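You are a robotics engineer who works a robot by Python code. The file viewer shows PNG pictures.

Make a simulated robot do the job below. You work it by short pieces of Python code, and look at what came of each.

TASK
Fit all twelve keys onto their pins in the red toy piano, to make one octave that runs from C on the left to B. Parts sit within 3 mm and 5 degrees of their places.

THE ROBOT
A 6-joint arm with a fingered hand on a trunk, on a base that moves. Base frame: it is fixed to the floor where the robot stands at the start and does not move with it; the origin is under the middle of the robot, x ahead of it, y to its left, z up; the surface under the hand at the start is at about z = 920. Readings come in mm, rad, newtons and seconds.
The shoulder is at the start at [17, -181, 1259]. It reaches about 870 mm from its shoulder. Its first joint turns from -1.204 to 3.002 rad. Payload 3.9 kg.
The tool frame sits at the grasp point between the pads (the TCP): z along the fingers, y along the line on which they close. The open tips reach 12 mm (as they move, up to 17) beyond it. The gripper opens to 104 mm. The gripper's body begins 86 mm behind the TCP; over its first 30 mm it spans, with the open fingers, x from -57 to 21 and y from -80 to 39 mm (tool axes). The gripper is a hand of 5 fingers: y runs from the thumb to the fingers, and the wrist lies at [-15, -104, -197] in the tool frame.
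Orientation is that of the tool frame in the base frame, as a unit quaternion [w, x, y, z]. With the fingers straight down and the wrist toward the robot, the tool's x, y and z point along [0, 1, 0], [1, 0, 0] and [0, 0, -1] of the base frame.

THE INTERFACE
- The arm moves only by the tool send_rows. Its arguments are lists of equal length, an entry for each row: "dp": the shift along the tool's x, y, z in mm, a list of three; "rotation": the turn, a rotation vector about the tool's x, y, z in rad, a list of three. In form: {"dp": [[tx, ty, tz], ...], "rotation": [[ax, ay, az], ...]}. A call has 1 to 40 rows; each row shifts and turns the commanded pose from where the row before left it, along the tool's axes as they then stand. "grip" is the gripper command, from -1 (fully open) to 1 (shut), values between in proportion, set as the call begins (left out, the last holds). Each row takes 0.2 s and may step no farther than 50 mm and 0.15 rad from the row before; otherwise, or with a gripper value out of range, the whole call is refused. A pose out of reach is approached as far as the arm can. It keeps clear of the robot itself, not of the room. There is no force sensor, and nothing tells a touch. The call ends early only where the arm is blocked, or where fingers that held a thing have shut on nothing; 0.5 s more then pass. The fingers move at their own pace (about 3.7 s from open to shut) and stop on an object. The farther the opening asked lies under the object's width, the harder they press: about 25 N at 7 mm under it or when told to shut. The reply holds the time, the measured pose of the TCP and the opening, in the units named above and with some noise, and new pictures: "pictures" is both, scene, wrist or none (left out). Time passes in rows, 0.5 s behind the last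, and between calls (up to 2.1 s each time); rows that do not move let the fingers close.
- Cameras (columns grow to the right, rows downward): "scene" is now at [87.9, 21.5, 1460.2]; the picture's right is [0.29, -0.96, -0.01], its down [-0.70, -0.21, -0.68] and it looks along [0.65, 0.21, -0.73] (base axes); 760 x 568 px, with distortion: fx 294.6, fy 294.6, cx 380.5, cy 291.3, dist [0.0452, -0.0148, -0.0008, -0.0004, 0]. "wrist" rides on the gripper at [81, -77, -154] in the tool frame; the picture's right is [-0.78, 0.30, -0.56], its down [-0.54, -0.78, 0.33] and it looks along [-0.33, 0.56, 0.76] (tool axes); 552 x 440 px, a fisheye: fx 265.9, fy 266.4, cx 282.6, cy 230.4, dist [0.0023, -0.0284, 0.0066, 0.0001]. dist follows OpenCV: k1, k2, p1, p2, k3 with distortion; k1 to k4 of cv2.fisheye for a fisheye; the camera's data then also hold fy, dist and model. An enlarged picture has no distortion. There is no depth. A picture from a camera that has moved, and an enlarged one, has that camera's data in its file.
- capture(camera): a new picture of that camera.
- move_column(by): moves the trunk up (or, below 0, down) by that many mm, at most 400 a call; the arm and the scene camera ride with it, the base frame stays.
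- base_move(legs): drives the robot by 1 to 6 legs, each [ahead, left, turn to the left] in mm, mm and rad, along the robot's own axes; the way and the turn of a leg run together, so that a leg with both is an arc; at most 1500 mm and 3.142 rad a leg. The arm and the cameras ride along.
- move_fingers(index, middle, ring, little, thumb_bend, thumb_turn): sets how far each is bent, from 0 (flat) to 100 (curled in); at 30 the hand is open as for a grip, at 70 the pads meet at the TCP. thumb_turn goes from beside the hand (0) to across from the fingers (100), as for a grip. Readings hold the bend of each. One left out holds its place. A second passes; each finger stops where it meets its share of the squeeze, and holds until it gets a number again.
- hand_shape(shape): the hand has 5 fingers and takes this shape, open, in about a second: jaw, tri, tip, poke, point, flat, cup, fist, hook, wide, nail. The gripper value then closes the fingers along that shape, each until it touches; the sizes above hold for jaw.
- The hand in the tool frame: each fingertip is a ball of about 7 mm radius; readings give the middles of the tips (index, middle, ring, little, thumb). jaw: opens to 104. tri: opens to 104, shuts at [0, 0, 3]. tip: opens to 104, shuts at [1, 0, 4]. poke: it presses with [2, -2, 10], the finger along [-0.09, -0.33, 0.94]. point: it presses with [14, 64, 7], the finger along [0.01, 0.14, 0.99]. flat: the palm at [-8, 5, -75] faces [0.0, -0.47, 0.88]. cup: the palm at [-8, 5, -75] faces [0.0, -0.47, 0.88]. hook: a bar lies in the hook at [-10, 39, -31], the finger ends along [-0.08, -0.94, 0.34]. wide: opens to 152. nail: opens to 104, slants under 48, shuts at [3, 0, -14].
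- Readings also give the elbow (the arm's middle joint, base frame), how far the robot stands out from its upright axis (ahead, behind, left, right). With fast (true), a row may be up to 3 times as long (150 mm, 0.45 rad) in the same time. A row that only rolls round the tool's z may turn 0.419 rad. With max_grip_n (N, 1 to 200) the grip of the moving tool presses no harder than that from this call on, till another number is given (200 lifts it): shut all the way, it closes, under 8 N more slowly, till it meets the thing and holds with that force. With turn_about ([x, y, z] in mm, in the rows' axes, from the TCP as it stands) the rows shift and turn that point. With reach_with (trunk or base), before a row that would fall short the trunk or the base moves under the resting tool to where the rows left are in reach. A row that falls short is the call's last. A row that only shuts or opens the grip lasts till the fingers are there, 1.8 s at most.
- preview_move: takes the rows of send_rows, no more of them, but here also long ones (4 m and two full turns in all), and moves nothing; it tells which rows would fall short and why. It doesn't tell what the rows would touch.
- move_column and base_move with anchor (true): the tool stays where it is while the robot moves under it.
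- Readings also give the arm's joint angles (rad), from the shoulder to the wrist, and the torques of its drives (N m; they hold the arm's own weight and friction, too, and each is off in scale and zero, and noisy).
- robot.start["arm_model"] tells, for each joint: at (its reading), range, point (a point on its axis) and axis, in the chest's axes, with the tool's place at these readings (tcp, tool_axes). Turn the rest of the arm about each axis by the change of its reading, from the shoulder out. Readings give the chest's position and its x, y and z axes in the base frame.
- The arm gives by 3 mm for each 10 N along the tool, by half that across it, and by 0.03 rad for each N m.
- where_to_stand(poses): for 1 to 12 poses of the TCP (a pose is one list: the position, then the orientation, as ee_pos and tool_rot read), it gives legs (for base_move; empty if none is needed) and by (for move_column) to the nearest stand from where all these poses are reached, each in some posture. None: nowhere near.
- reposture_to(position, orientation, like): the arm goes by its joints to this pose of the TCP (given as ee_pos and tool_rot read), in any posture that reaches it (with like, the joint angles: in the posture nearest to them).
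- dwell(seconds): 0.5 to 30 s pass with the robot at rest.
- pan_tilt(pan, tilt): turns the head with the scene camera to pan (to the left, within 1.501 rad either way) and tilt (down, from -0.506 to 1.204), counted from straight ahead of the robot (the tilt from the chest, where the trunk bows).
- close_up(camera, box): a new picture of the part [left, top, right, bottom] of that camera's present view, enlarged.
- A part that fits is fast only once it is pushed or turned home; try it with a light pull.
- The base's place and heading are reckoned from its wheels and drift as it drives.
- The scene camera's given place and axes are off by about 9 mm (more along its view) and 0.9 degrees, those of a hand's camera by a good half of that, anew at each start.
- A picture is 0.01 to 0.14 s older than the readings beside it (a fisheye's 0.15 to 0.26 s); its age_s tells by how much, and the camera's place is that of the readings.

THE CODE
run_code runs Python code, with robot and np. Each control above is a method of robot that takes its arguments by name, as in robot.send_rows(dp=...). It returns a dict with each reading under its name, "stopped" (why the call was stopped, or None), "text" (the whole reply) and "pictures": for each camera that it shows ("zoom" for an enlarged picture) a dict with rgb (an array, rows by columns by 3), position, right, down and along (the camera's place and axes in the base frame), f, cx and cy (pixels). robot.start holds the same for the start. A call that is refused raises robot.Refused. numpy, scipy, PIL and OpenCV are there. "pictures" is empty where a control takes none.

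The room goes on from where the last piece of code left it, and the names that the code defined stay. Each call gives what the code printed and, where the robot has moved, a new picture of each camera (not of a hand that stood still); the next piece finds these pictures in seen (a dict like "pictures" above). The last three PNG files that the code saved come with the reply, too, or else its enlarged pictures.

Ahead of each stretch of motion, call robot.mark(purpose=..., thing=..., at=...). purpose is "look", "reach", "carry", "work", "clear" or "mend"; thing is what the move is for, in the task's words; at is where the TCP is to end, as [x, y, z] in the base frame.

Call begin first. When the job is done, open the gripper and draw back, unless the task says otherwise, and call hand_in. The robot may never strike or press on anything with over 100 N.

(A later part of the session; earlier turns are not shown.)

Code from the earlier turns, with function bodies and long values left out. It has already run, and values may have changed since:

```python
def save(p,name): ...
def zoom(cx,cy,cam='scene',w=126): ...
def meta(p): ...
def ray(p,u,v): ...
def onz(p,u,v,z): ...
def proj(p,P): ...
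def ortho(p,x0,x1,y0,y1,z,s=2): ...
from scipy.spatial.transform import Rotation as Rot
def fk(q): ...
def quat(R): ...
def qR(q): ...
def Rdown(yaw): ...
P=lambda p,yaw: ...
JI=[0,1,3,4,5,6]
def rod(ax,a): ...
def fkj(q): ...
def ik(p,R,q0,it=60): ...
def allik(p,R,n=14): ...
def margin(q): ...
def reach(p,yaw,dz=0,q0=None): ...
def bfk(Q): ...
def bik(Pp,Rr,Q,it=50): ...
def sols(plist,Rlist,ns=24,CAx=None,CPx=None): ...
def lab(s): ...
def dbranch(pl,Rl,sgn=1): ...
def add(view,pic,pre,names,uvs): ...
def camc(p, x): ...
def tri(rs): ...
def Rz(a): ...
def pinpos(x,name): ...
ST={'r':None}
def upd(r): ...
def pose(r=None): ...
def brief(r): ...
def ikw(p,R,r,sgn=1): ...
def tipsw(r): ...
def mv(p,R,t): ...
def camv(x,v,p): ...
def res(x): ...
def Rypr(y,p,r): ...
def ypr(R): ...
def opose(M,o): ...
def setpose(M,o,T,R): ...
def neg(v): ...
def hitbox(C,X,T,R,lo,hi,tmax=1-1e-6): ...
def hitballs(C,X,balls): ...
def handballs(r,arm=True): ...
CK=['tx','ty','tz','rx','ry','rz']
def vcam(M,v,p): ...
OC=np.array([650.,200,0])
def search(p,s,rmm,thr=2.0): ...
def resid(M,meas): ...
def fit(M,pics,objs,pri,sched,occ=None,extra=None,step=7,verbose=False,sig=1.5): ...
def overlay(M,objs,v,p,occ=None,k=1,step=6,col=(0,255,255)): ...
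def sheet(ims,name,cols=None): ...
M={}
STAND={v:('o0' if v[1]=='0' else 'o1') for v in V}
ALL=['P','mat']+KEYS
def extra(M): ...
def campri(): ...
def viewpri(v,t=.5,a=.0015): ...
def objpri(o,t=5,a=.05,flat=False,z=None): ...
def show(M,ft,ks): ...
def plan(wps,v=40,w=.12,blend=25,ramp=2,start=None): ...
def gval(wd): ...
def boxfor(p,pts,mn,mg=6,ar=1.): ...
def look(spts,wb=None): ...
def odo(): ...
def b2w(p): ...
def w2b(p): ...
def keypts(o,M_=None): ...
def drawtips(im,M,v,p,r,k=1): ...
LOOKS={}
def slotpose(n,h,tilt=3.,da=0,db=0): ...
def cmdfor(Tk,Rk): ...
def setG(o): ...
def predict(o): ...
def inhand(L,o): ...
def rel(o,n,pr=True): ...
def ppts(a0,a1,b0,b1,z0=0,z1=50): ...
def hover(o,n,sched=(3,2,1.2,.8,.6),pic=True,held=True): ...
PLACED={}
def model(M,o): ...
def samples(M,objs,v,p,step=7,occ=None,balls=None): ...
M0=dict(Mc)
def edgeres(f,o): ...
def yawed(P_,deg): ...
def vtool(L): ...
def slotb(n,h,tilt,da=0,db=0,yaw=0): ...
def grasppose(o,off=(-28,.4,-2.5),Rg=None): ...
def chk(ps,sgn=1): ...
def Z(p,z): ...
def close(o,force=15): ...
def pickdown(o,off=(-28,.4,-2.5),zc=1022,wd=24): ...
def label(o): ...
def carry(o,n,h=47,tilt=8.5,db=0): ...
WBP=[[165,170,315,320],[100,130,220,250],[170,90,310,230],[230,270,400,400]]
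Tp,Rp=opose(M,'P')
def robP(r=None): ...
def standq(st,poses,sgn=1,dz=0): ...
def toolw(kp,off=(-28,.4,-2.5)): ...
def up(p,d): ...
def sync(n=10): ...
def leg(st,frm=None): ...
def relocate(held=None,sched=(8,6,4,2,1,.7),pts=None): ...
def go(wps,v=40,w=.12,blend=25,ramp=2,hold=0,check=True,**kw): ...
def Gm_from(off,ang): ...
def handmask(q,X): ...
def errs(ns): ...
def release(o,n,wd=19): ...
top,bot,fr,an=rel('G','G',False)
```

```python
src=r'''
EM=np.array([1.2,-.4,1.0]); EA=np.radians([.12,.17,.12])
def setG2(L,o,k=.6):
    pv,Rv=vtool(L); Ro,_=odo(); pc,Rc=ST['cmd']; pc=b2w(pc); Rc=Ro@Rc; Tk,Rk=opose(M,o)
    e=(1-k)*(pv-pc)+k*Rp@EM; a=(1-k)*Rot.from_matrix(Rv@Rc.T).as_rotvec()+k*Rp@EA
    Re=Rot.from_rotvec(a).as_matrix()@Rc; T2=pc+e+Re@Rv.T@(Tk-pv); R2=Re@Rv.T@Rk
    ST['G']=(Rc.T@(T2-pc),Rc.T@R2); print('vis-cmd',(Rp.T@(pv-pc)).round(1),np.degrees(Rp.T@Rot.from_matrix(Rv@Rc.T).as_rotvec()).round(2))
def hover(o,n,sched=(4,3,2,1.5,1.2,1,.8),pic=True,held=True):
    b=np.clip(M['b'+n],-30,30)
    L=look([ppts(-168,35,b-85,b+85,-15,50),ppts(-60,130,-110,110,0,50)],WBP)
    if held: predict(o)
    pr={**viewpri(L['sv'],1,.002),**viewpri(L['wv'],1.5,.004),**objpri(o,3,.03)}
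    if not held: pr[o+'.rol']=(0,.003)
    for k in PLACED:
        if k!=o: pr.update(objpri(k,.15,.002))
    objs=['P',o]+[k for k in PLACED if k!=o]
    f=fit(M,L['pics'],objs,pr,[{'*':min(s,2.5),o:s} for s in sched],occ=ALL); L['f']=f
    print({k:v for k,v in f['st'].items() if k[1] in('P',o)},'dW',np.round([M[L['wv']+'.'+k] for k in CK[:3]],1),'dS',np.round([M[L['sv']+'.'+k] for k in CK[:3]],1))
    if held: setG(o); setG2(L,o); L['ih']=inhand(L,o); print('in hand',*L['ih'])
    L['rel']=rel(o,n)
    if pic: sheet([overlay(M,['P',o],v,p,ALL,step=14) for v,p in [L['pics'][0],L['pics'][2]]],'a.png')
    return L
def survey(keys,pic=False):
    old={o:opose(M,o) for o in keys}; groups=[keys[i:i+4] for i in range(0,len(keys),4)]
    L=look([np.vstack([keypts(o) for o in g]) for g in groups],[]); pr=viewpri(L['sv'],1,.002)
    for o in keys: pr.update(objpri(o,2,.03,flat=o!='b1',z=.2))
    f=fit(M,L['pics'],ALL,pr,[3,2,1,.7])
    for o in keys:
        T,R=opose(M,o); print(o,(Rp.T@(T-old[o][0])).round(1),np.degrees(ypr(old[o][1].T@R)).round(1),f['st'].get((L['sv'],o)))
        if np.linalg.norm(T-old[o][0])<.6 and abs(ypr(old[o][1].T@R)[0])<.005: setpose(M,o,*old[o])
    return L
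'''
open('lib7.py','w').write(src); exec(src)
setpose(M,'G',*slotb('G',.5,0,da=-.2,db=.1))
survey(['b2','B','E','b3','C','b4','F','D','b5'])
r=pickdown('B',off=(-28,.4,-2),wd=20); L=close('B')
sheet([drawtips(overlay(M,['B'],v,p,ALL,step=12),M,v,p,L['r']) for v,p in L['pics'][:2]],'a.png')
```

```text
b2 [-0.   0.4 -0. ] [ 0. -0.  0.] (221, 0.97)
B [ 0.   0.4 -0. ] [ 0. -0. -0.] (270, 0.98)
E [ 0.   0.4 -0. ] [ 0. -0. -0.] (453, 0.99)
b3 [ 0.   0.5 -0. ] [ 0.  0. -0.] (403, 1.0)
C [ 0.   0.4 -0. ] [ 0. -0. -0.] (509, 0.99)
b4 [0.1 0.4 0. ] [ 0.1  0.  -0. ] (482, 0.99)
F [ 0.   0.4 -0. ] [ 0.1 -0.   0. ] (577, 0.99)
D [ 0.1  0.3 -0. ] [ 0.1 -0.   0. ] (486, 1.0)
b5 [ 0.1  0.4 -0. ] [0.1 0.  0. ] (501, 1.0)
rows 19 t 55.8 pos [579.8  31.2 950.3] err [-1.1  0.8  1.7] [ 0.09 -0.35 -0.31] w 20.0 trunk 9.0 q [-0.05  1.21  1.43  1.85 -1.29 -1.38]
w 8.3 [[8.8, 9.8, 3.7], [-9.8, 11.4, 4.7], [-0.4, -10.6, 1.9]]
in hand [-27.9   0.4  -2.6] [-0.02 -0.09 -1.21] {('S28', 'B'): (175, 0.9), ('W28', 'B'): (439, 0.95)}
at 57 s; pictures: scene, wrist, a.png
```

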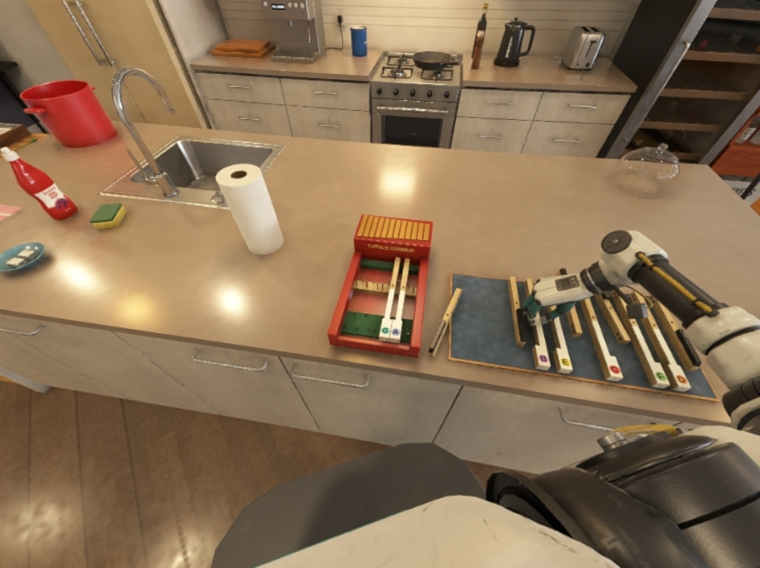

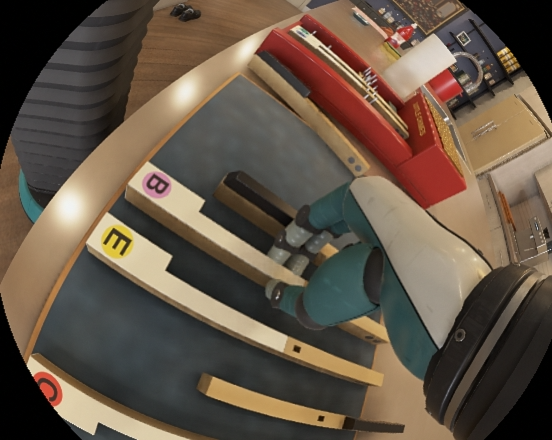

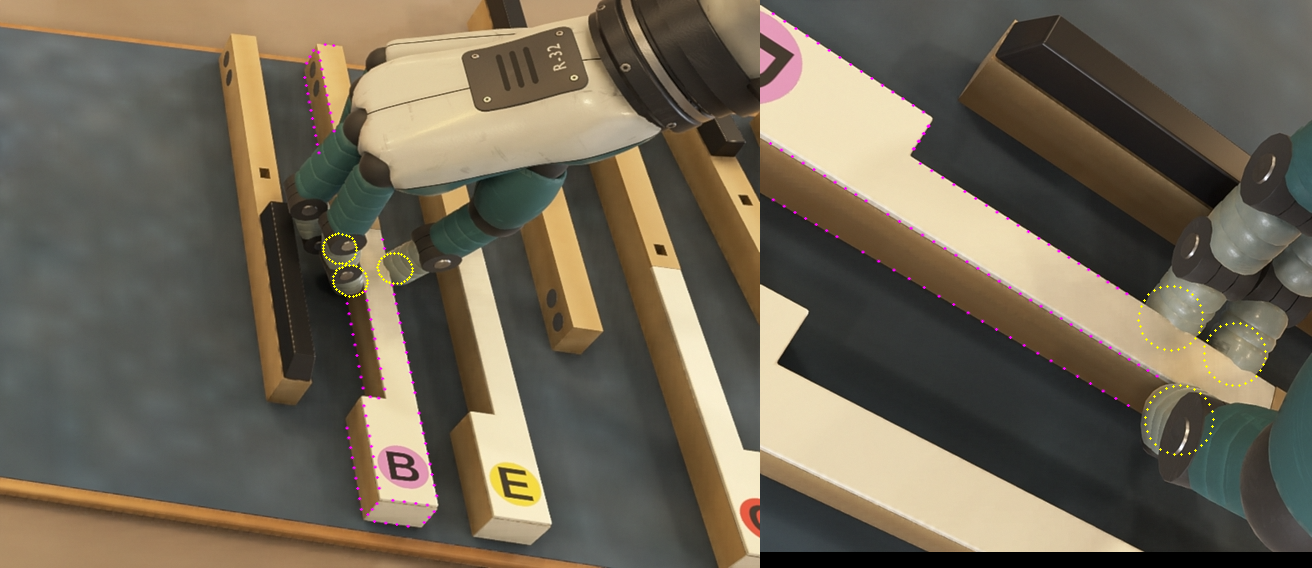

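```python
def carry(o,n,h=47.5,tilt=9.8,db=0):
    p0,R0=ST['cmd']; robot.mark(purpose='carry',thing=label(o),at=cmdfor(*slotb(n,17,6.5))[0].tolist())
    hv=cmdfor(*slotb(n,h,tilt,db=db)); pre=cmdfor(*slotb(n,h+9,tilt-1,da=-4,db=-6)); mid=cmdfor(*slotb('B',h+8,5,da=-12,db=-55))
    return go([(p0+[0,0,62],R0),mid,pre,hv],v=32,blend=[26,30,8],ramp=3,hold=3)
r=carry('B','B',db=-.4); L=hover('B','B')
```

```text
rows 18 t 60.9 pos [ 621.5  334.6 1015.5] err [-1.   1.5 -0.7] [-0.05 -0.06 -0.17] w 6.7 trunk 9.0 q [ 0.33  0.36  1.96  0.88 -1.7  -0.83]
{('S29', 'P'): (839, 0.93), ('S29', 'B'): (437, 0.97), ('W29', 'P'): (440, 0.86), ('W29', 'B'): (510, 0.92)} dW [0.  0.3 0.7] dS [ 0.7  0.1 -0.3]
vis-cmd [ 1.3 -0.3  0.5] [0.04 0.02 0.02]
in hand [-28.    1.2  -1.8] [-0.03  2.21 -0.97]
B -> B top [-1.6 -2.3 46. ] bottom [ 1.1 -2.3 46.2] front [ 2.3 -2.4 29.1] ypr [ 0.02 -7.76  0.02]
at 61 s; pictures: scene, wrist, a.png
```

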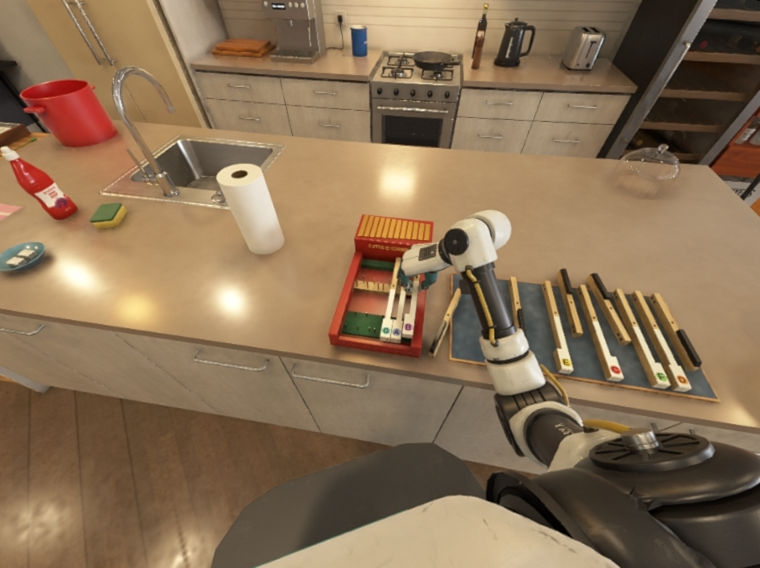

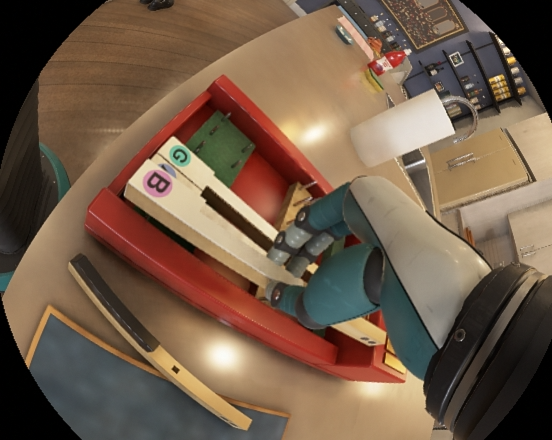

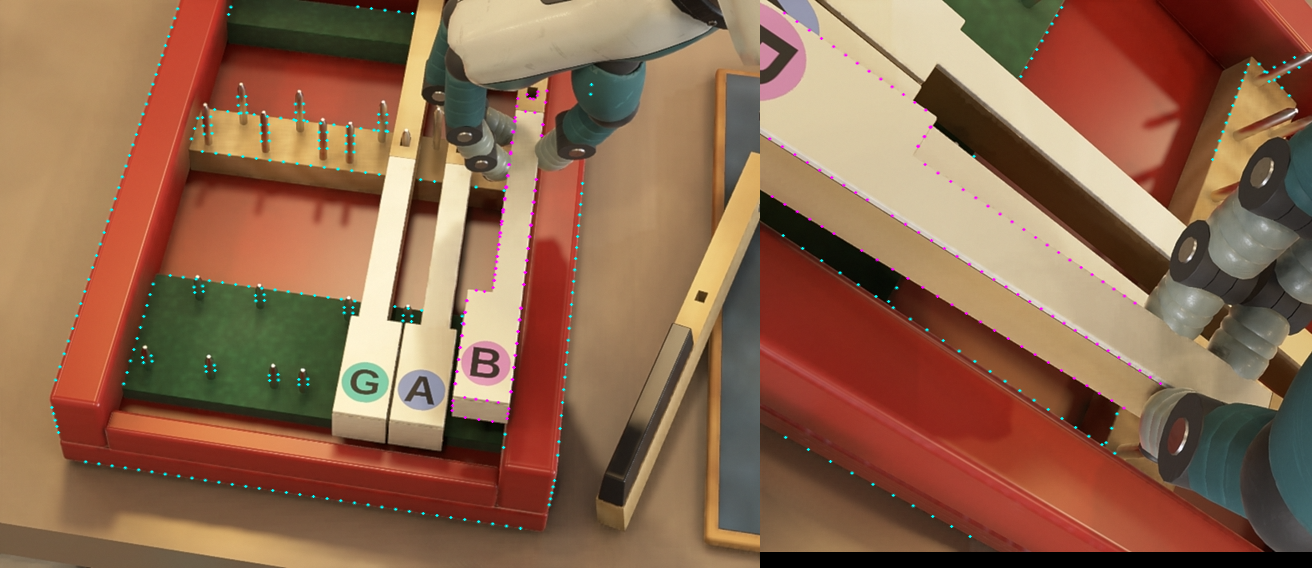

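```python
src=r'''
def okfit(L,o):
    s=L['f']['st']; return s[(L['wv'],'P')][1]>.72 and s[(L['wv'],o)][1]>.75 and s.get((L['sv'],o),(0,1))[1]>.7
def step1(o,n,db=0):
    h=LOOKS[ST['n']]['rel'][1][2]
    go([cmdfor(*slotb(n,max(h-1.5,44.5),8.4,da=-.3,db=db)),cmdfor(*slotb(n,31.3,8.6,da=-.4,db=db*.5))],v=5,w=.02,blend=.5,ramp=1,hold=2); return hover(o,n)
def step2(o,n,db=0):
    go([cmdfor(*slotb(n,30.3,8.7,da=-.5,db=db)),cmdfor(*slotb(n,25.5,8.7,da=-.5,db=db))],v=2,w=.02,blend=.2,ramp=0,hold=2); return hover(o,n)
def step3(o,n,h,tilt=6.3):
    go([cmdfor(*slotb(n,23,8.3,da=-.5)),cmdfor(*slotb(n,h,tilt,da=-.1))],v=3.5,w=.02,blend=.5,ramp=1,hold=1); return hover(o,n)
def insert(o,n,db=0,h=15,frm=1):
    L=LOOKS[ST['n']]
    if frm<=1:
        assert okfit(L,o); L=step1(o,n,db); t,b,f,an=L['rel']
        if not(okfit(L,o) and max(abs(b[1]),abs(f[1]))<1.8 and abs(b[0])<2.5 and abs(an[1]+8.6)<.9): print('HALT 1'); return L
    if frm<=2:
        L=step2(o,n); t,b,f,an=L['rel']
        if not(okfit(L,o) and b[2]<27.6 and f[2]<8.2 and max(abs(b[1]),abs(f[1]))<1.3): print('HALT 2'); return L
    L=step3(o,n,h); t,b,f,an=L['rel']
    if not(b[2]<h+3.5 and f[2]<6 and max(abs(b[1]),abs(f[1]))<1.3): print('HALT 3'); return L
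    return release(o,n)
'''
open('lib8.py','w').write(src); exec(src)
L=insert('B','B',db=-.5,h=16.5)
```

```text
rows 7 t 62.4 pos [ 621.6  335.4 1001.2] err [ 0.5 -0.1  0.7] [-0.23  0.18 -0.24] w 6.7 trunk 9.0 q [ 0.3   0.34  1.95  0.84 -1.67 -0.86]
{('S30', 'P'): (888, 0.92), ('S30', 'B'): (391, 0.98), ('W30', 'P'): (373, 0.7), ('W30', 'B'): (488, 0.93)} dW [-0.2  1.7 -1.5] dS [ 0.2 -0.2 -0.3]
vis-cmd [ 1.4 -0.9  1.2] [0.35 0.07 0.04]
in hand [-28.2   1.2  -2. ] [ 0.05  2.38 -0.93]
B -> B top [-3.1 -0.9 31.6] bottom [-0.2 -0.8 31.8] front [ 1.2 -0.8 13.2] ypr [-0.   -8.47  0.29]
HALT 1
at 62 s; pictures: scene, wrist, a.png
```

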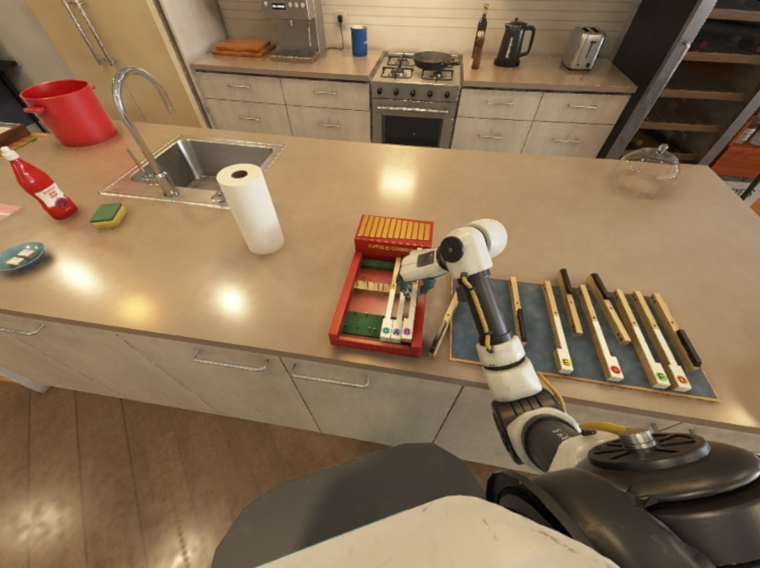

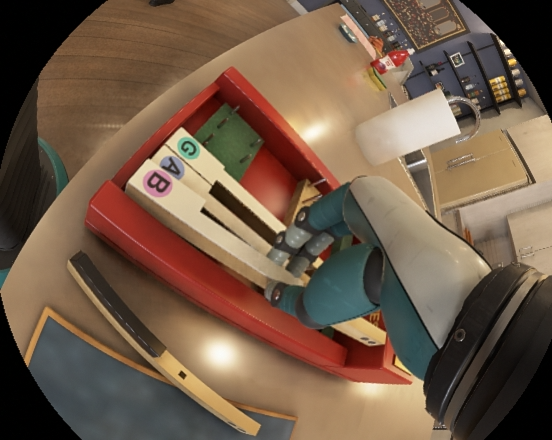

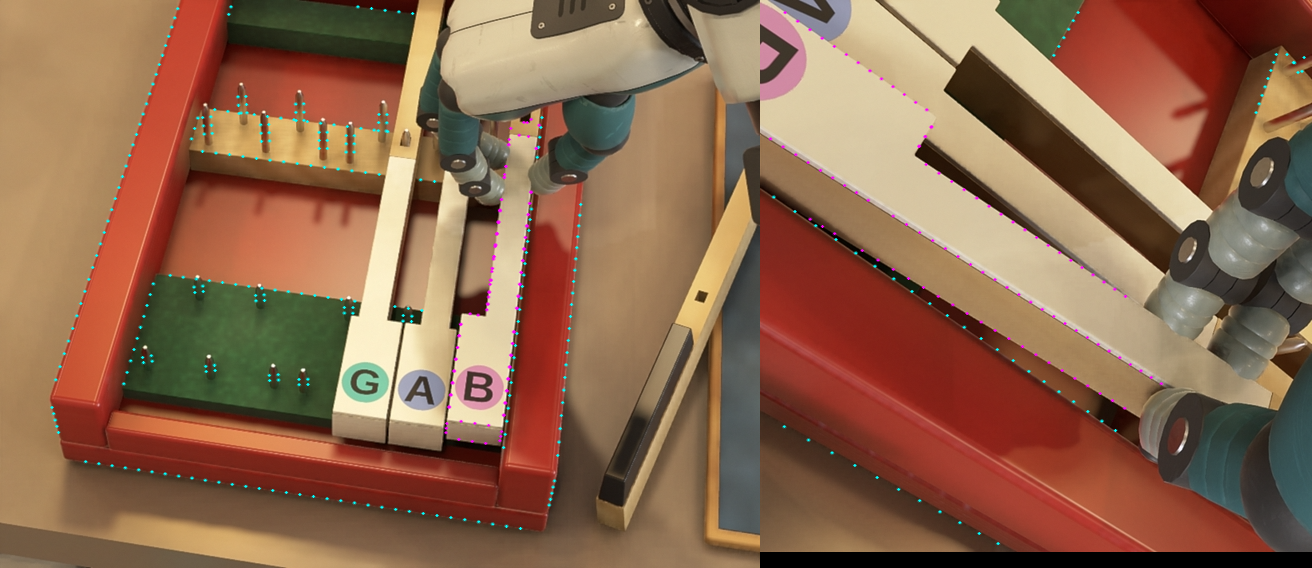

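```python
s8=open('lib8.py').read().replace("[1]>.72","[1]>.58"); open('lib8.py','w').write(s8); exec(s8)
L=insert('B','B',h=16.5,frm=2)
```

```text
rows 6 t 63.7 pos [619.3 335.9 994. ] err [-1.7 -0.2 -0.2] [ 0.16 -0.03 -0.13] w 6.7 trunk 9.0 q [ 0.29  0.33  1.94  0.83 -1.65 -0.88]
{('S31', 'P'): (884, 0.88), ('S31', 'B'): (350, 0.94), ('W31', 'P'): (346, 0.73), ('W31', 'B'): (462, 0.94)} dW [ 0.4  1.7 -1.1] dS [ 0.  -0.2 -0.4]
vis-cmd [ 1.9 -0.5  1.1] [ 0.53 -0.06  0.15]
in hand [-28.2   1.3  -2.1] [ 0.04  2.55 -0.84]
B -> B top [-2.9  0.  25.4] bottom [ 0.1  0.2 25.6] front [1.6 0.2 6.5] ypr [ 0.01 -8.72  0.42]
rows 5 t 64.9 pos [621.8 336.6 986.3] err [ 0.1  0.7 -0.2] [ 0.02 -0.01  0.04] w 6.7 trunk 9.0 q [ 0.31  0.32  1.9   0.84 -1.66 -0.88]
{('S32', 'P'): (889, 0.93), ('S32', 'B'): (366, 0.99), ('W32', 'P'): (323, 0.8), ('W32', 'B'): (414, 0.86)} dW [-0.9  1.1 -0.5] dS [-0.2 -0.2 -0.3]
vis-cmd [1.6 0.1 0.8] [ 0.48 -0.25  0.23]
in hand [-28.2   1.2  -2.1] [-0.02  2.32 -0.74]
B -> B top [-2.2  0.6 16.4] bottom [ 0.2  0.7 16.5] front [1.1 0.7 1.5] ypr [ 0.01 -6.86  0.3 ]
w 20.1 None
{('S33', 'P'): (915, 0.94), ('S33', 'B'): (394, 1.0), ('W33', 'P'): (282, 0.71), ('W33', 'B'): (428, 0.99)} dW [-0.9  2.  -0.5] dS [-0.2  0.2  0.2]
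B -> B top [-0.9 -0.3  0.4] bottom [-0.9 -0.4  0.4] front [-0.9 -0.4  0.5] ypr [ 0.    0.05 -0.26]
at 66 s; pictures: scene, wrist, a.png
```

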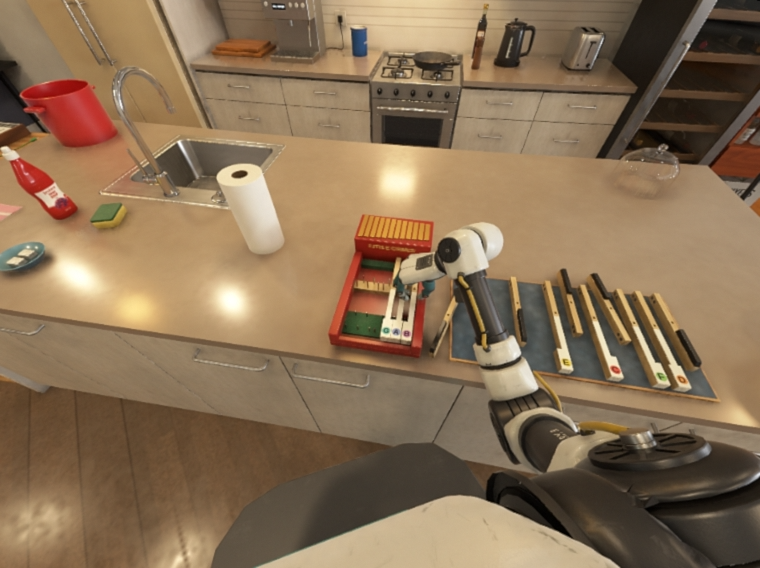

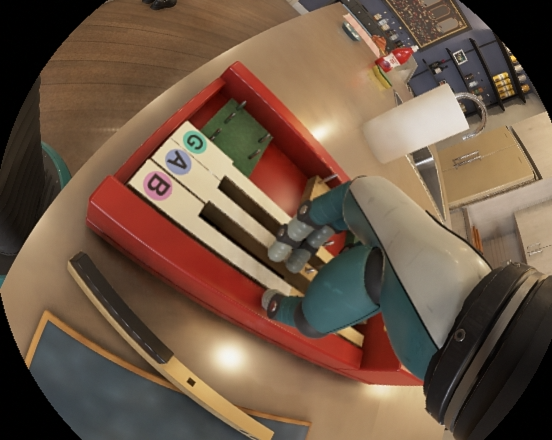

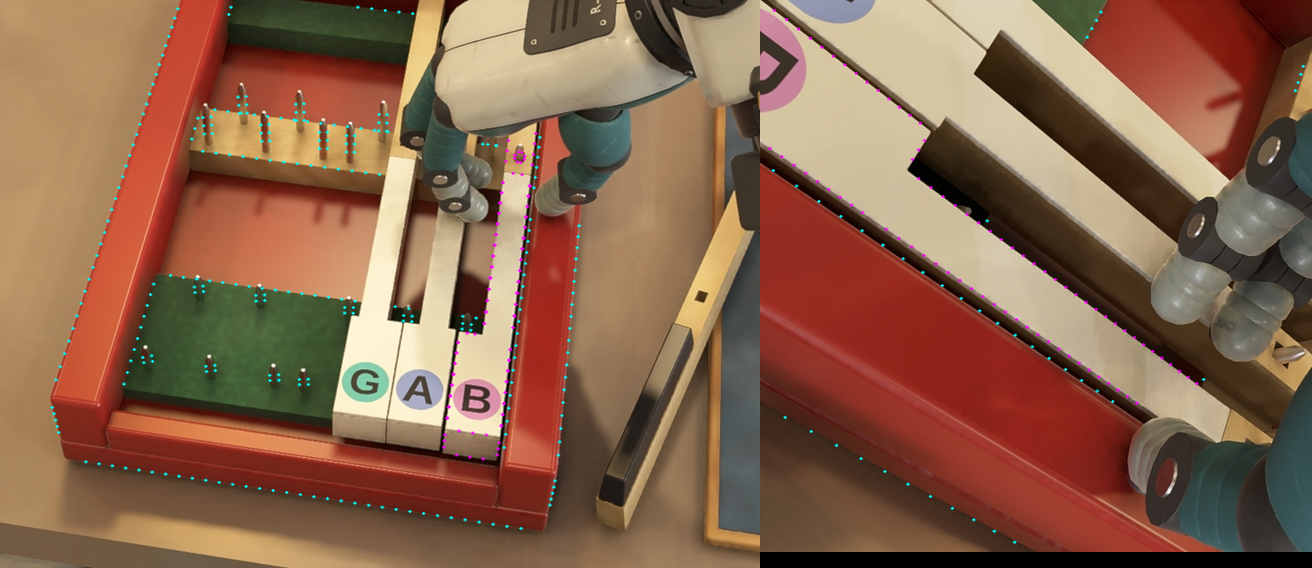

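```python
s7=open('lib7.py').read().replace("objpri(k,.15,.002)","objpri(k,.3,.003)"); open('lib7.py','w').write(s7); exec(s7)
pv,Rv=vtool(L); (vs,ps),(vw,pw)=L['pics'][0],L['pics'][2]
for nm,a,b in [('iDIP',(456,206),(435,226)),('iPIP',(440,181),(508,152)),('tIP',(579,196),(407,476)),('itip',(473,207),(423,290)),('mtip',(477,172),(481,329))]:
    X=tri([ray(vcam(M,vs,ps),*a),ray(vcam(M,vw,pw),*b)]); print(nm,(Rv.T@(X-pv)).round(1))
print([L['r']['fingertips'][i] for i in(0,1,4)])
for o in ['b1','b2','E','b3','C','b4','F','D','b5']:
    T,R=opose(M,o); print(o,[(Rp.T@(T+R@[x,0,0]-Tp)).round(1)[:2] for x in ((-115,0,91.6) if o[0]=='b' else (0,))])
for h in (25,27,29):
  for a in (-545,-560,-575):
    for b in (-140,-155,-170):
        ps=[toolw(slotb(n,hh,tl)) for n in ('F','E') for hh,tl in ((56,11),(17,9))]+[up(toolw(opose(M,o)),d) for o in ('B','E','C','F') for d in (0,60)]
        ps[4:6]=[up(toolw(opose(M0,'B')),60)]*2
        mg,_=standq((a,b,h),ps); print(h,a,b,'slots FE',mg.reshape(-1,2).min(1).round(2)[:2],'keys (B) E C F',mg.reshape(-1,2).min(1).round(2)[2:])
```

```text
iDIP [ 18.8  23.1 -11.7]
iPIP [ 20.2  31.3 -34.7]
tIP [  9.1 -29.7 -18.2]
itip [10.8 15.7  0.5]
mtip [-7.3 16.   1.1]
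[[8.7, 16.1, 4.7], [-8.0, 15.7, 3.5], [0.4, -19.0, 3.5]]
b1 [array([-156.4, -131.7]), array([ -46.8, -166.3]), array([  40.4, -193.8])]
b2 [array([ -96.3, -338.3]), array([  18.7, -338.2]), array([ 110.3, -338.2])]
E [array([   2.8, -425.8])]
b3 [array([ 158.6, -472.7]), array([  43.7, -471.1]), array([ -47.9, -469.8])]
C [array([   2.8, -513.4])]
b4 [array([ 154.3, -549. ]), array([  39.9, -561.2]), array([ -51.1, -571. ])]
F [array([   2.9, -601. ])]
D [array([   2.9, -644.8])]
b5 [array([ -96.1, -688.8]), array([  18.9, -688.7]), array([ 110.5, -688.6])]
25 -545 -140 slots FE [ 0.01 -0.02] keys (B) E C F [ 0.79  0.64  0.41 -0.21]
25 -545 -155 slots FE [-0.03 -0.06] keys (B) E C F [ 0.76  0.74  0.33 -0.11]
25 -545 -170 slots FE [-0.06 -0.09] keys (B) E C F [ 0.73  0.77  0.29 -0.23]
25 -560 -140 slots FE [0.04 0.01] keys (B) E C F [ 0.73  0.68  0.56 -0.1 ]
25 -560 -155 slots FE [ 0.   -0.03] keys (B) E C F [0.7  0.68 0.6  0.23]
25 -560 -170 slots FE [-0.03 -0.06] keys (B) E C F [0.67 0.68 0.63 0.36]
25 -575 -140 slots FE [0.07 0.04] keys (B) E C F [ 0.61  0.59  0.47 -1.  ]
25 -575 -155 slots FE [0.03 0.01] keys (B) E C F [ 0.59  0.6   0.5  -1.  ]
25 -575 -170 slots FE [ 0.   -0.03] keys (B) E C F [0.57 0.6  0.53 0.19]
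27 -545 -140 slots FE [0.06 0.02] keys (B) E C F [-1.   -1.   -1.    0.27]
27 -545 -155 slots FE [ 0.02 -0.02] keys (B) E C F [ 0.68 -1.   -1.    0.39]
27 -545 -170 slots FE [-0.02 -0.05] keys (B) E C F [ 0.73 -1.   -1.    0.36]
27 -560 -140 slots FE [0.09 0.05] keys (B) E C F [ 0.84  0.55  0.43 -0.41]
27 -560 -155 slots FE [0.05 0.02] keys (B) E C F [0.81 0.66 0.35 0.26]
27 -560 -170 slots FE [ 0.01 -0.01] keys (B) E C F [0.78 0.76 0.26 0.38]
27 -575 -140 slots FE [0.12 0.08] keys (B) E C F [ 0.75  0.69  0.54 -1.  ]
27 -575 -155 slots FE [0.08 0.05] keys (B) E C F [ 0.73  0.69  0.58 -0.04]
27 -575 -170 slots FE [0.04 0.02] keys (B) E C F [0.7  0.69 0.61 0.23]
29 -545 -140 slots FE [0.1  0.07] keys (B) E C F [-1.   -1.   -1.    0.27]
29 -545 -155 slots FE [0.06 0.03] keys (B) E C F [-1. -1. -1. -1.]
29 -545 -170 slots FE [ 0.03 -0.  ] keys (B) E C F [-1. -1. -1. -1.]
29 -560 -140 slots FE [0.14 0.1 ] keys (B) E C F [-1.   -1.   -1.    0.09]
29 -560 -155 slots FE [0.1  0.06] keys (B) E C F [ 0.4  -1.   -1.    0.27]
29 -560 -170 slots FE [0.06 0.03] keys (B) E C F [ 0.74 -1.   -1.    0.39]
29 -575 -140 slots FE [0.16 0.13] keys (B) E C F [ 0.78  0.46  0.47 -1.  ]
29 -575 -155 slots FE [0.12 0.09] keys (B) E C F [0.86 0.58 0.39 0.06]
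29 -575 -170 slots FE [0.09 0.06] keys (B) E C F [0.83 0.68 0.29 0.26]
at 66 s; pictures: none, as the robot has not moved
```

```python
OFB=(-44,.4,9.5)
def revpath(o,n):
    g=toolw(opose(M,o),OFB); e=toolw(slotb(n,55,11),OFB); ps=[g,up(g,55)]; sg=[-1,-1]
    y0=np.degrees(np.arctan2(g[1][1,1],g[1][0,1])); m=toolw(slotb('B',50,0,da=-5,db=-90),OFB)
    for s in np.linspace(0,1,8)[1:]:
        ps.append(((1-s)*up(g,55)[0]+s*m[0],Rdown(y0*(1-s)+81*s))); sg.append(-1+2*s)
    return ps+[e,toolw(slotb(n,4,5),OFB)],sg+[1,1]
out=[]
for h in range(0,30,3):
  for a in range(-600,-479,15):
    for b in range(-200,41,20):
        w=[]
        for o,n in (('b3','G#'),('b4','A#')):
            ps,sg=revpath(o,n); mg,Q=standq((a,b,h),ps,np.array(sg)); w.append(mg)
        out.append((min(w[0].min(),w[1].min()),h,a,b,w))
out.sort(key=lambda x:-x[0])
for x in out[:8]: print(round(x[0],2),x[1:4],x[4][0].round(2),x[4][1].round(2))
```

```text
0.22 (27, -585, -120) [0.31 0.22 0.24 0.35 0.52 0.51 0.48 0.53 0.3  0.23 0.29] [0.3  0.38 0.4  0.57 0.59 0.51 0.49 0.53 0.3  0.24 0.29]
0.21 (24, -585, -120) [0.22 0.26 0.27 0.35 0.47 0.55 0.52 0.48 0.21 0.21 0.25] [0.21 0.37 0.39 0.5  0.64 0.55 0.53 0.52 0.21 0.21 0.27]
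0.2 (27, -585, -140) [0.33 0.2  0.22 0.32 0.46 0.51 0.48 0.53 0.26 0.23 0.27] [0.35 0.34 0.36 0.5  0.59 0.5  0.49 0.53 0.26 0.23 0.29]
0.19 (27, -600, -160) [0.19 0.24 0.24 0.33 0.44 0.54 0.55 0.45 0.21 0.2  0.24] [0.24 0.36 0.35 0.45 0.6  0.56 0.55 0.48 0.21 0.25 0.3 ]
0.19 (24, -570, -120) [0.34 0.2  0.23 0.33 0.47 0.49 0.46 0.5  0.22 0.19 0.23] [0.36 0.35 0.37 0.51 0.58 0.49 0.47 0.51 0.22 0.19 0.25]
0.18 (24, -570, -100) [0.34 0.23 0.25 0.36 0.52 0.49 0.46 0.51 0.27 0.18 0.25] [0.31 0.39 0.41 0.57 0.59 0.5  0.47 0.51 0.27 0.19 0.25]
0.18 (27, -585, -160) [0.31 0.18 0.2  0.3  0.42 0.52 0.49 0.46 0.21 0.18 0.22] [0.39 0.3  0.32 0.44 0.59 0.5  0.49 0.5  0.21 0.23 0.29]
0.17 (27, -600, -140) [0.17 0.27 0.26 0.35 0.48 0.57 0.55 0.51 0.24 0.26 0.29] [0.19 0.35 0.38 0.5  0.66 0.56 0.55 0.54 0.24 0.25 0.31]
at 66 s; pictures: none, as the robot has not moved
```

```python
def dense(ps,v=20,w=.1):
    out=[]
    for (p0,R0),(p1,R1) in zip(ps[:-1],ps[1:]):
        rv=Rot.from_matrix(R1@R0.T).as_rotvec(); n=int(max(np.linalg.norm(p1-p0)/v,np.linalg.norm(rv)/w))+1
        for s in np.arange(1,n+1)/n: out.append((p0+(p1-p0)*s,Rot.from_rotvec(rv*s).as_matrix()@R0))
    return [ps[0]]+out
def track(stands,ps):
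    S=np.array(stands,float); Rb=np.array([Rp@Rz(np.radians(h)) for h in S[:,2]]); c=Tp+np.c_[S[:,:2],0*S[:,0]]@Rp.T+Rb@[-26,-2,0]; c[:,2]=1344.4
    Q=np.tile([0.7,0.2,0,1.1,0.8,-1.8,-1.4],(len(S),1)); mn=np.full(len(S),9.); sv=np.full(len(S),999.); el=np.full(len(S),9999.)
    for i,(p,R) in enumerate(dense(ps)):
        Q2,ok,mg=bik(np.einsum('ni,nij->nj',p-c,Rb),Rb.transpose(0,2,1)@R,Q,it=50 if i==0 else 8)
        mg=np.minimum(np.minimum(mg,Q2[:,1]+.22),Q2[:,3]-.5); mg[~ok]=-1
        if i: mg[np.abs(Q2-Q).max(1)>.35]=-1
        else: mg[Q2[:,5]>0]=-1
        _,_,J,pp=bfk(Q2); sv=np.minimum(sv,np.linalg.svd(J,compute_uv=False)[:,-1]); el=np.minimum(el,pp[:,2,2]+1344)
        mn=np.minimum(mn,mg); Q=Q2
    return mn,sv,el
stands=[(a,b,h) for h in range(0,30,3) for a in range(-600,-479,15) for b in range(-200,41,20)]+[robP()]
res_=[track(stands,revpath(o,n)[0][::-1]) for o,n in (('b3','G#'),('b4','A#'))]
mn=np.minimum(res_[0][0],res_[1][0]); sv=np.minimum(res_[0][1],res_[1][1])
for i in list(np.argsort(-mn)[:12])+[-1]: print(np.round(stands[i]),res_[0][0][i].round(2),res_[1][0][i].round(2),sv[i].round(0),res_[0][2][i].round(0))
```

```text
[-585 -120   27] 0.21 0.23 6.0 1069.0
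[-600 -160   27] 0.19 0.2 46.0 1080.0
[-585 -140   27] 0.19 0.21 33.0 1071.0
[-600 -140   27] 0.17 0.19 41.0 1078.0
[-585 -160   27] 0.17 0.19 45.0 1073.0
[-570 -100   24] 0.17 0.19 16.0 1064.0
[-585 -120   24] 0.17 0.18 44.0 1073.0
[-585 -140   24] 0.15 0.16 49.0 1075.0
[-570 -120   24] 0.15 0.17 35.0 1066.0
[-600 -180   27] 0.15 0.18 49.0 1075.0
[-570  -80   21] 0.15 0.14 38.0 1066.0
[-570 -140   27] 0.14 0.19 16.0 1064.0
[-567.  -74.   26.] -1.0 -1.0 0.0 1059.0
at 66 s; pictures: none, as the robot has not moved
```

```python
def fwdpath(o,n,off=(-28,.4,-2)):
    g=toolw(opose(M,o),off); return [toolw(slotb(n,15,9),off),toolw(slotb(n,50,11),off),toolw(slotb('B',55,5,da=-12,db=-55),off),up(g,62),g]
stands=[(a,b,h) for h in (27,28,29,30) for a in range(-590,-559,10) for b in range(-200,-149,10)]
res_=[track(stands,revpath(o,n)[0][::-1]) for o,n in (('b3','G#'),('b4','A#'))]+[track(stands,fwdpath(o,o)) for o in 'FE']
A_=np.array([x[0] for x in res_]); SV=np.array([x[1] for x in res_])
for i in np.argsort(-np.minimum(A_.min(0),SV.min(0)/300))[:10]: print(stands[i],A_[:,i].round(2),SV[:,i].round(0))
```

```text
(-590, -180, 28) [0.16 0.19 0.07 0.05] [58. 50. 15. 36.]
(-590, -190, 29) [0.14 0.2  0.07 0.05] [60. 49. 13. 33.]
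(-590, -180, 29) [0.15 0.21 0.09 0.07] [59. 45. 11. 31.]
(-590, -200, 29) [0.13 0.19 0.05 0.03] [60. 53. 14. 35.]
(-590, -190, 28) [0.14 0.18 0.05 0.03] [59. 54. 21. 38.]
(-580, -170, 27) [0.15 0.18 0.05 0.03] [61. 47. 16. 34.]
(-590, -180, 27) [0.14 0.17 0.05 0.03] [57. 55. 14. 41.]
(-580, -180, 28) [0.12 0.18 0.05 0.03] [60. 46.  6. 30.]
(-580, -170, 28) [0.13 0.19 0.08 0.05] [57. 40.  3. 28.]
(-590, -200, 28) [0.11 0.17 0.03 0.01] [59. 58. 22. 40.]
at 66 s; pictures: none, as the robot has not moved
```

```python
src=r'''
def wtob(P_): return w2b(P_[0]),odo()[0].T@P_[1]
def hyaw(R): return np.degrees(np.arctan2(R[1,1],R[0,1]))
def prelook(o,off):
    L=look([keypts(o)],WBP); pr={**viewpri(L['sv'],1.5,.003),**viewpri(L['wv'],2,.005),**objpri(o,.3,.003)}
    f=fit(M,L['pics'],ALL,pr,[4,3,2,1,.7]); L['f']=f; L['ih']=inhand(L,o); print('hand at',*L['ih'],{k:v for k,v in f['st'].items() if k[1]==o})
    pv,Rv=vtool(L); L['e']=w2b(pv)-ST['cmd'][0]; print('vis-cmd',(Rp.T@L['e']).round(1))
    return L
def showgrip(L,o): sheet([drawtips(overlay(M,[o],v,p,ALL,step=12),M,v,p,L['r']) for v,p in L['pics'][:2]],'a.png')
'''
open('lib9.py','w').write(src); exec(src)
p0,R0=ST['cmd']; r=go([(Z(p0,1020),Rdown(81))],v=15,ramp=1,grip=gval(22))
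gp,Rg=grasppose('b3',OFB); robot.mark(purpose='reach',thing='black key',at=gp.tolist())
r=upd(robot.base_move(legs=[leg((-588,-172,27))])); brief(r); sync(); L=relocate()
gp,Rg=grasppose('b3',OFB); p0,R0=ST['cmd']; y0,y1=hyaw(R0),hyaw(Rg)
r=go([((p0+Z(gp,1015))/2,Rdown((y0+y1)/2)),(Z(gp,1015),Rg),(gp+[0,0,20],Rg)],v=28,w=.145,blend=[30,20],ramp=3,hold=2)
L=prelook('b3',OFB); showgrip(L,'b3')
```

```text
rows 4 t 67.8 pos [ 620.   336.8 1020.3] err [-1.7  0.9  0.3] [0.01 0.11 0.17] w 22.2 trunk 9.0 q [ 0.43  0.36  1.84  0.96 -1.82 -0.74]
t 69.7 stop None pos [ 586.6  255.3 1018.9] yaw 82.43 z [-0.002 -0.002 -1.   ] w 22.2 q [ 0.43  0.36  0.    1.84  0.96 -1.82 -0.75] trunk [-448.0, 9.0]
aim-reading [ 0.3 -0.   0.4] [-0.03 -0.12 -0.03] aim-tracked [-34.8 -80.6  -0.7] rms 0.28
o34.x=0.64(0.40)  o34.y=-0.22(0.47)  o34.yaw=-0.01(0.03)  S34.tx=0.00(0.30)  S34.ty=-0.02(0.27)  S34.tz=-0.02(0.26)  S34.rx=-0.01(0.02)  S34.ry=-0.00(0.03)  S34.rz=0.00(0.03)
{('S34', 'P'): (1013, 0.96), ('S34', 'G'): (395, 0.97), ('S34', 'A'): (402, 1.0), ('S34', 'B'): (350, 0.99), ('S34', 'b1'): (100, 0.95)} [-586.1 -169.    27.1]
Traceback (most recent call last):
  File "code55", line 17, in <module>
    r=go([((p0+Z(gp,1015))/2,Rdown((y0+y1)/2)),(Z(gp,1015),Rg),(gp+[0,0,20],Rg)],v=28,w=.145,blend=[30,20],ramp=3,hold=2)
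Refused: row 24 steps farther than a row can; nothing moved
at 70 s; pictures: scene, wrist, 361_zoom.png, 362_zoom.png
```

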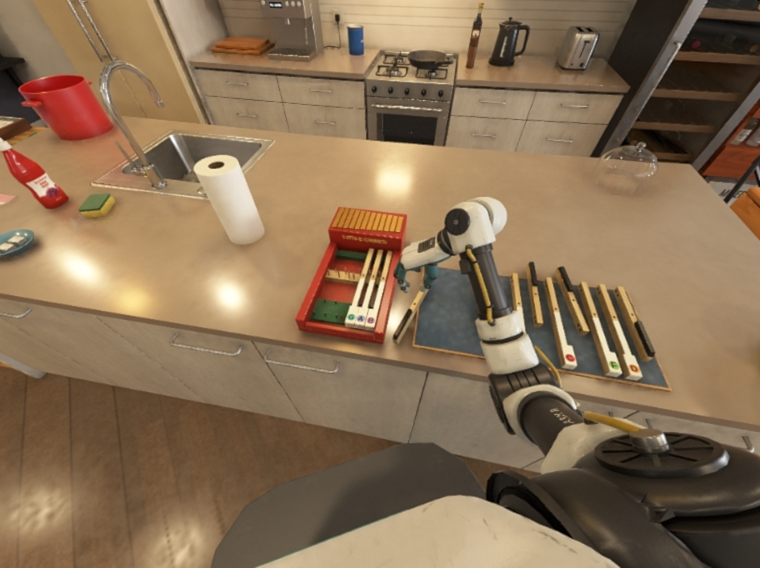

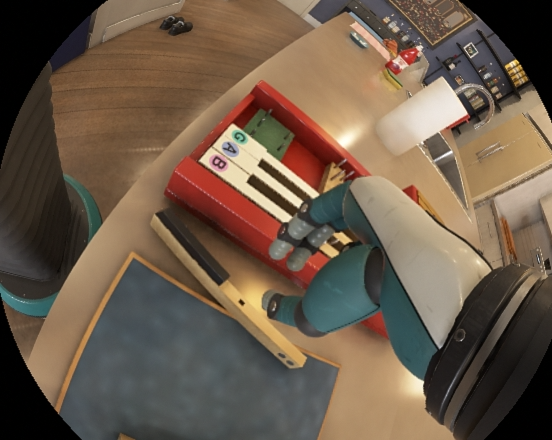

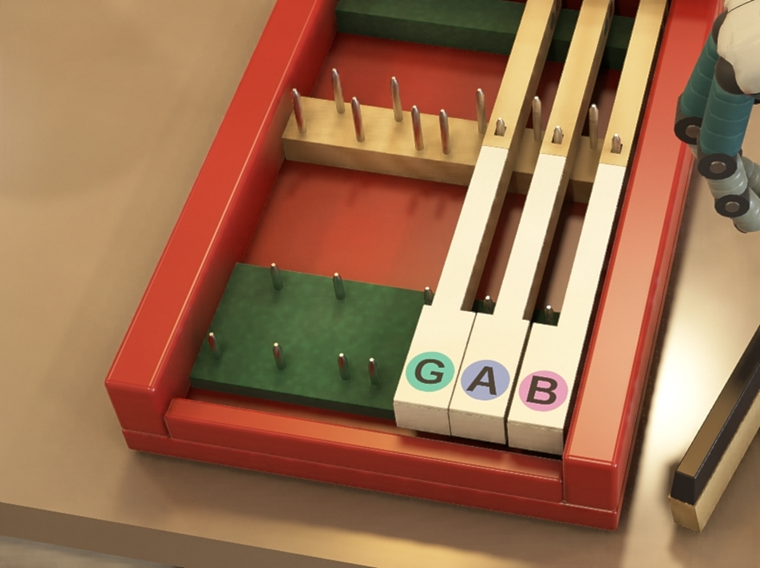

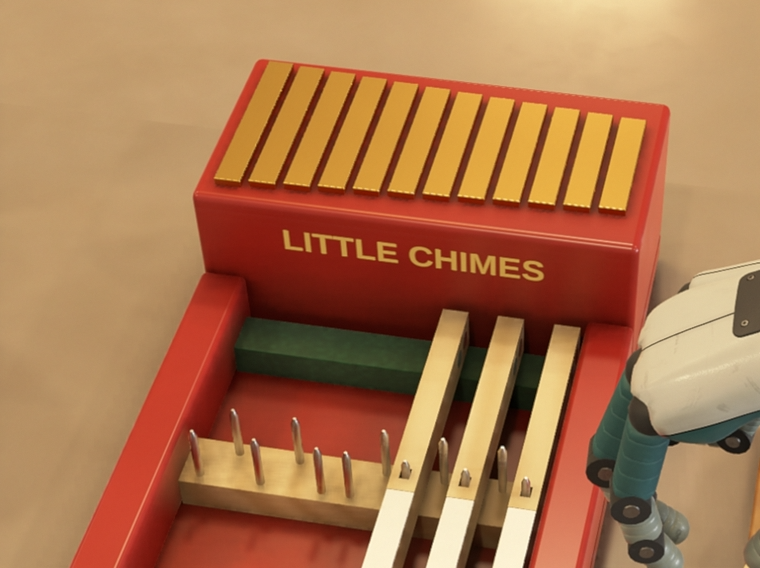

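```python
r=go([((p0+Z(gp,1015))/2,Rdown((y0+y1)/2)),(Z(gp,1015),Rg),(gp+[0,0,20],Rg)],v=28,w=.13,blend=[30,20],ramp=3,hold=2)
L=prelook('b3',OFB); showgrip(L,'b3')
```

```text
rows 31 t 76.2 pos [677.5 -75.5 977.4] err [-0.8  0.4 -2.8] [-0.2   0.36  0.07] w 22.2 trunk 9.0 q [ 0.71  0.47  0.91 -0.3  -1.77  1.68]
hand at [-41.7  -0.2  27.9] [-0.29  0.18 -0.32] {('W35', 'b3'): (410, 0.84)}
vis-cmd [-2.3  0.6 -1.6]
at 76 s; pictures: scene, wrist, a.png
```

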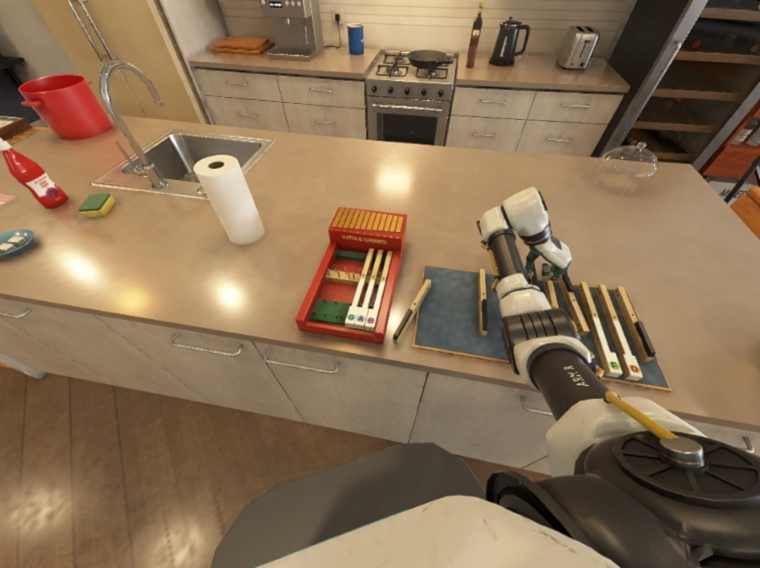

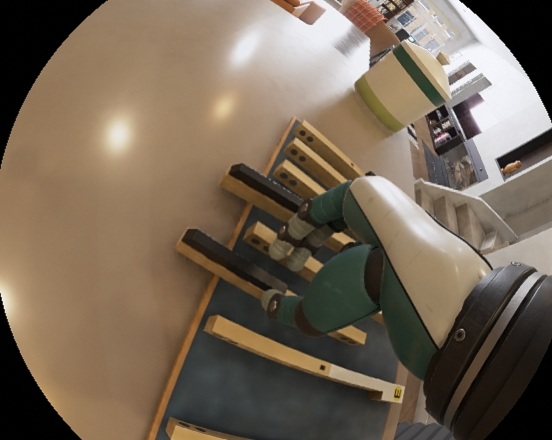

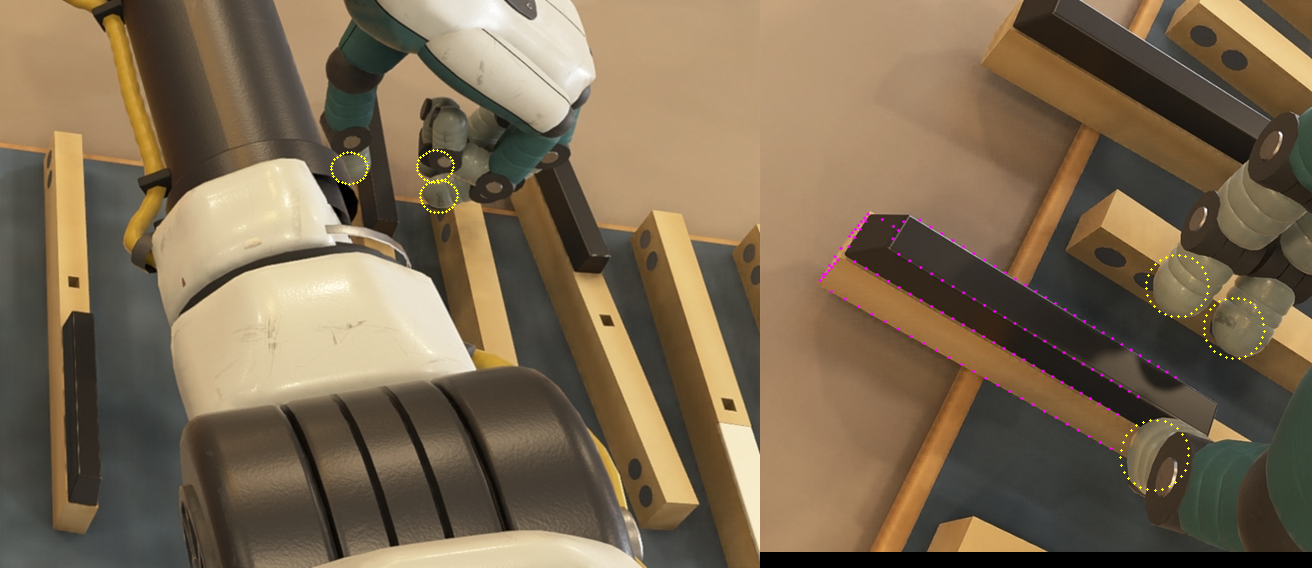

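```python
gp,Rg=grasppose('b3',(-43,.8,8.8))
r=go([(gp-L['e']*.8,Rg)],v=8,ramp=1); L=close('b3'); showgrip(L,'b3')
```

```text
rows 4 t 78.0 pos [678.8 -77.5 960.8] err [-0.2 -0.6  0. ] [-0.19  0.36  0.1 ] w 22.2 trunk 9.0 q [ 0.7   0.46  0.86 -0.3  -1.72  1.7 ]
w 3.4 [[8.5, 7.2, 3.4], [-8.7, 8.1, 4.7], [0.5, -11.7, 2.9]]
in hand [-42.1   0.4  13.6] [ 0.72 -3.43 -2.37] {('W36', 'b3'): (254, 0.81)}
at 80 s; pictures: scene, wrist, a.png
```

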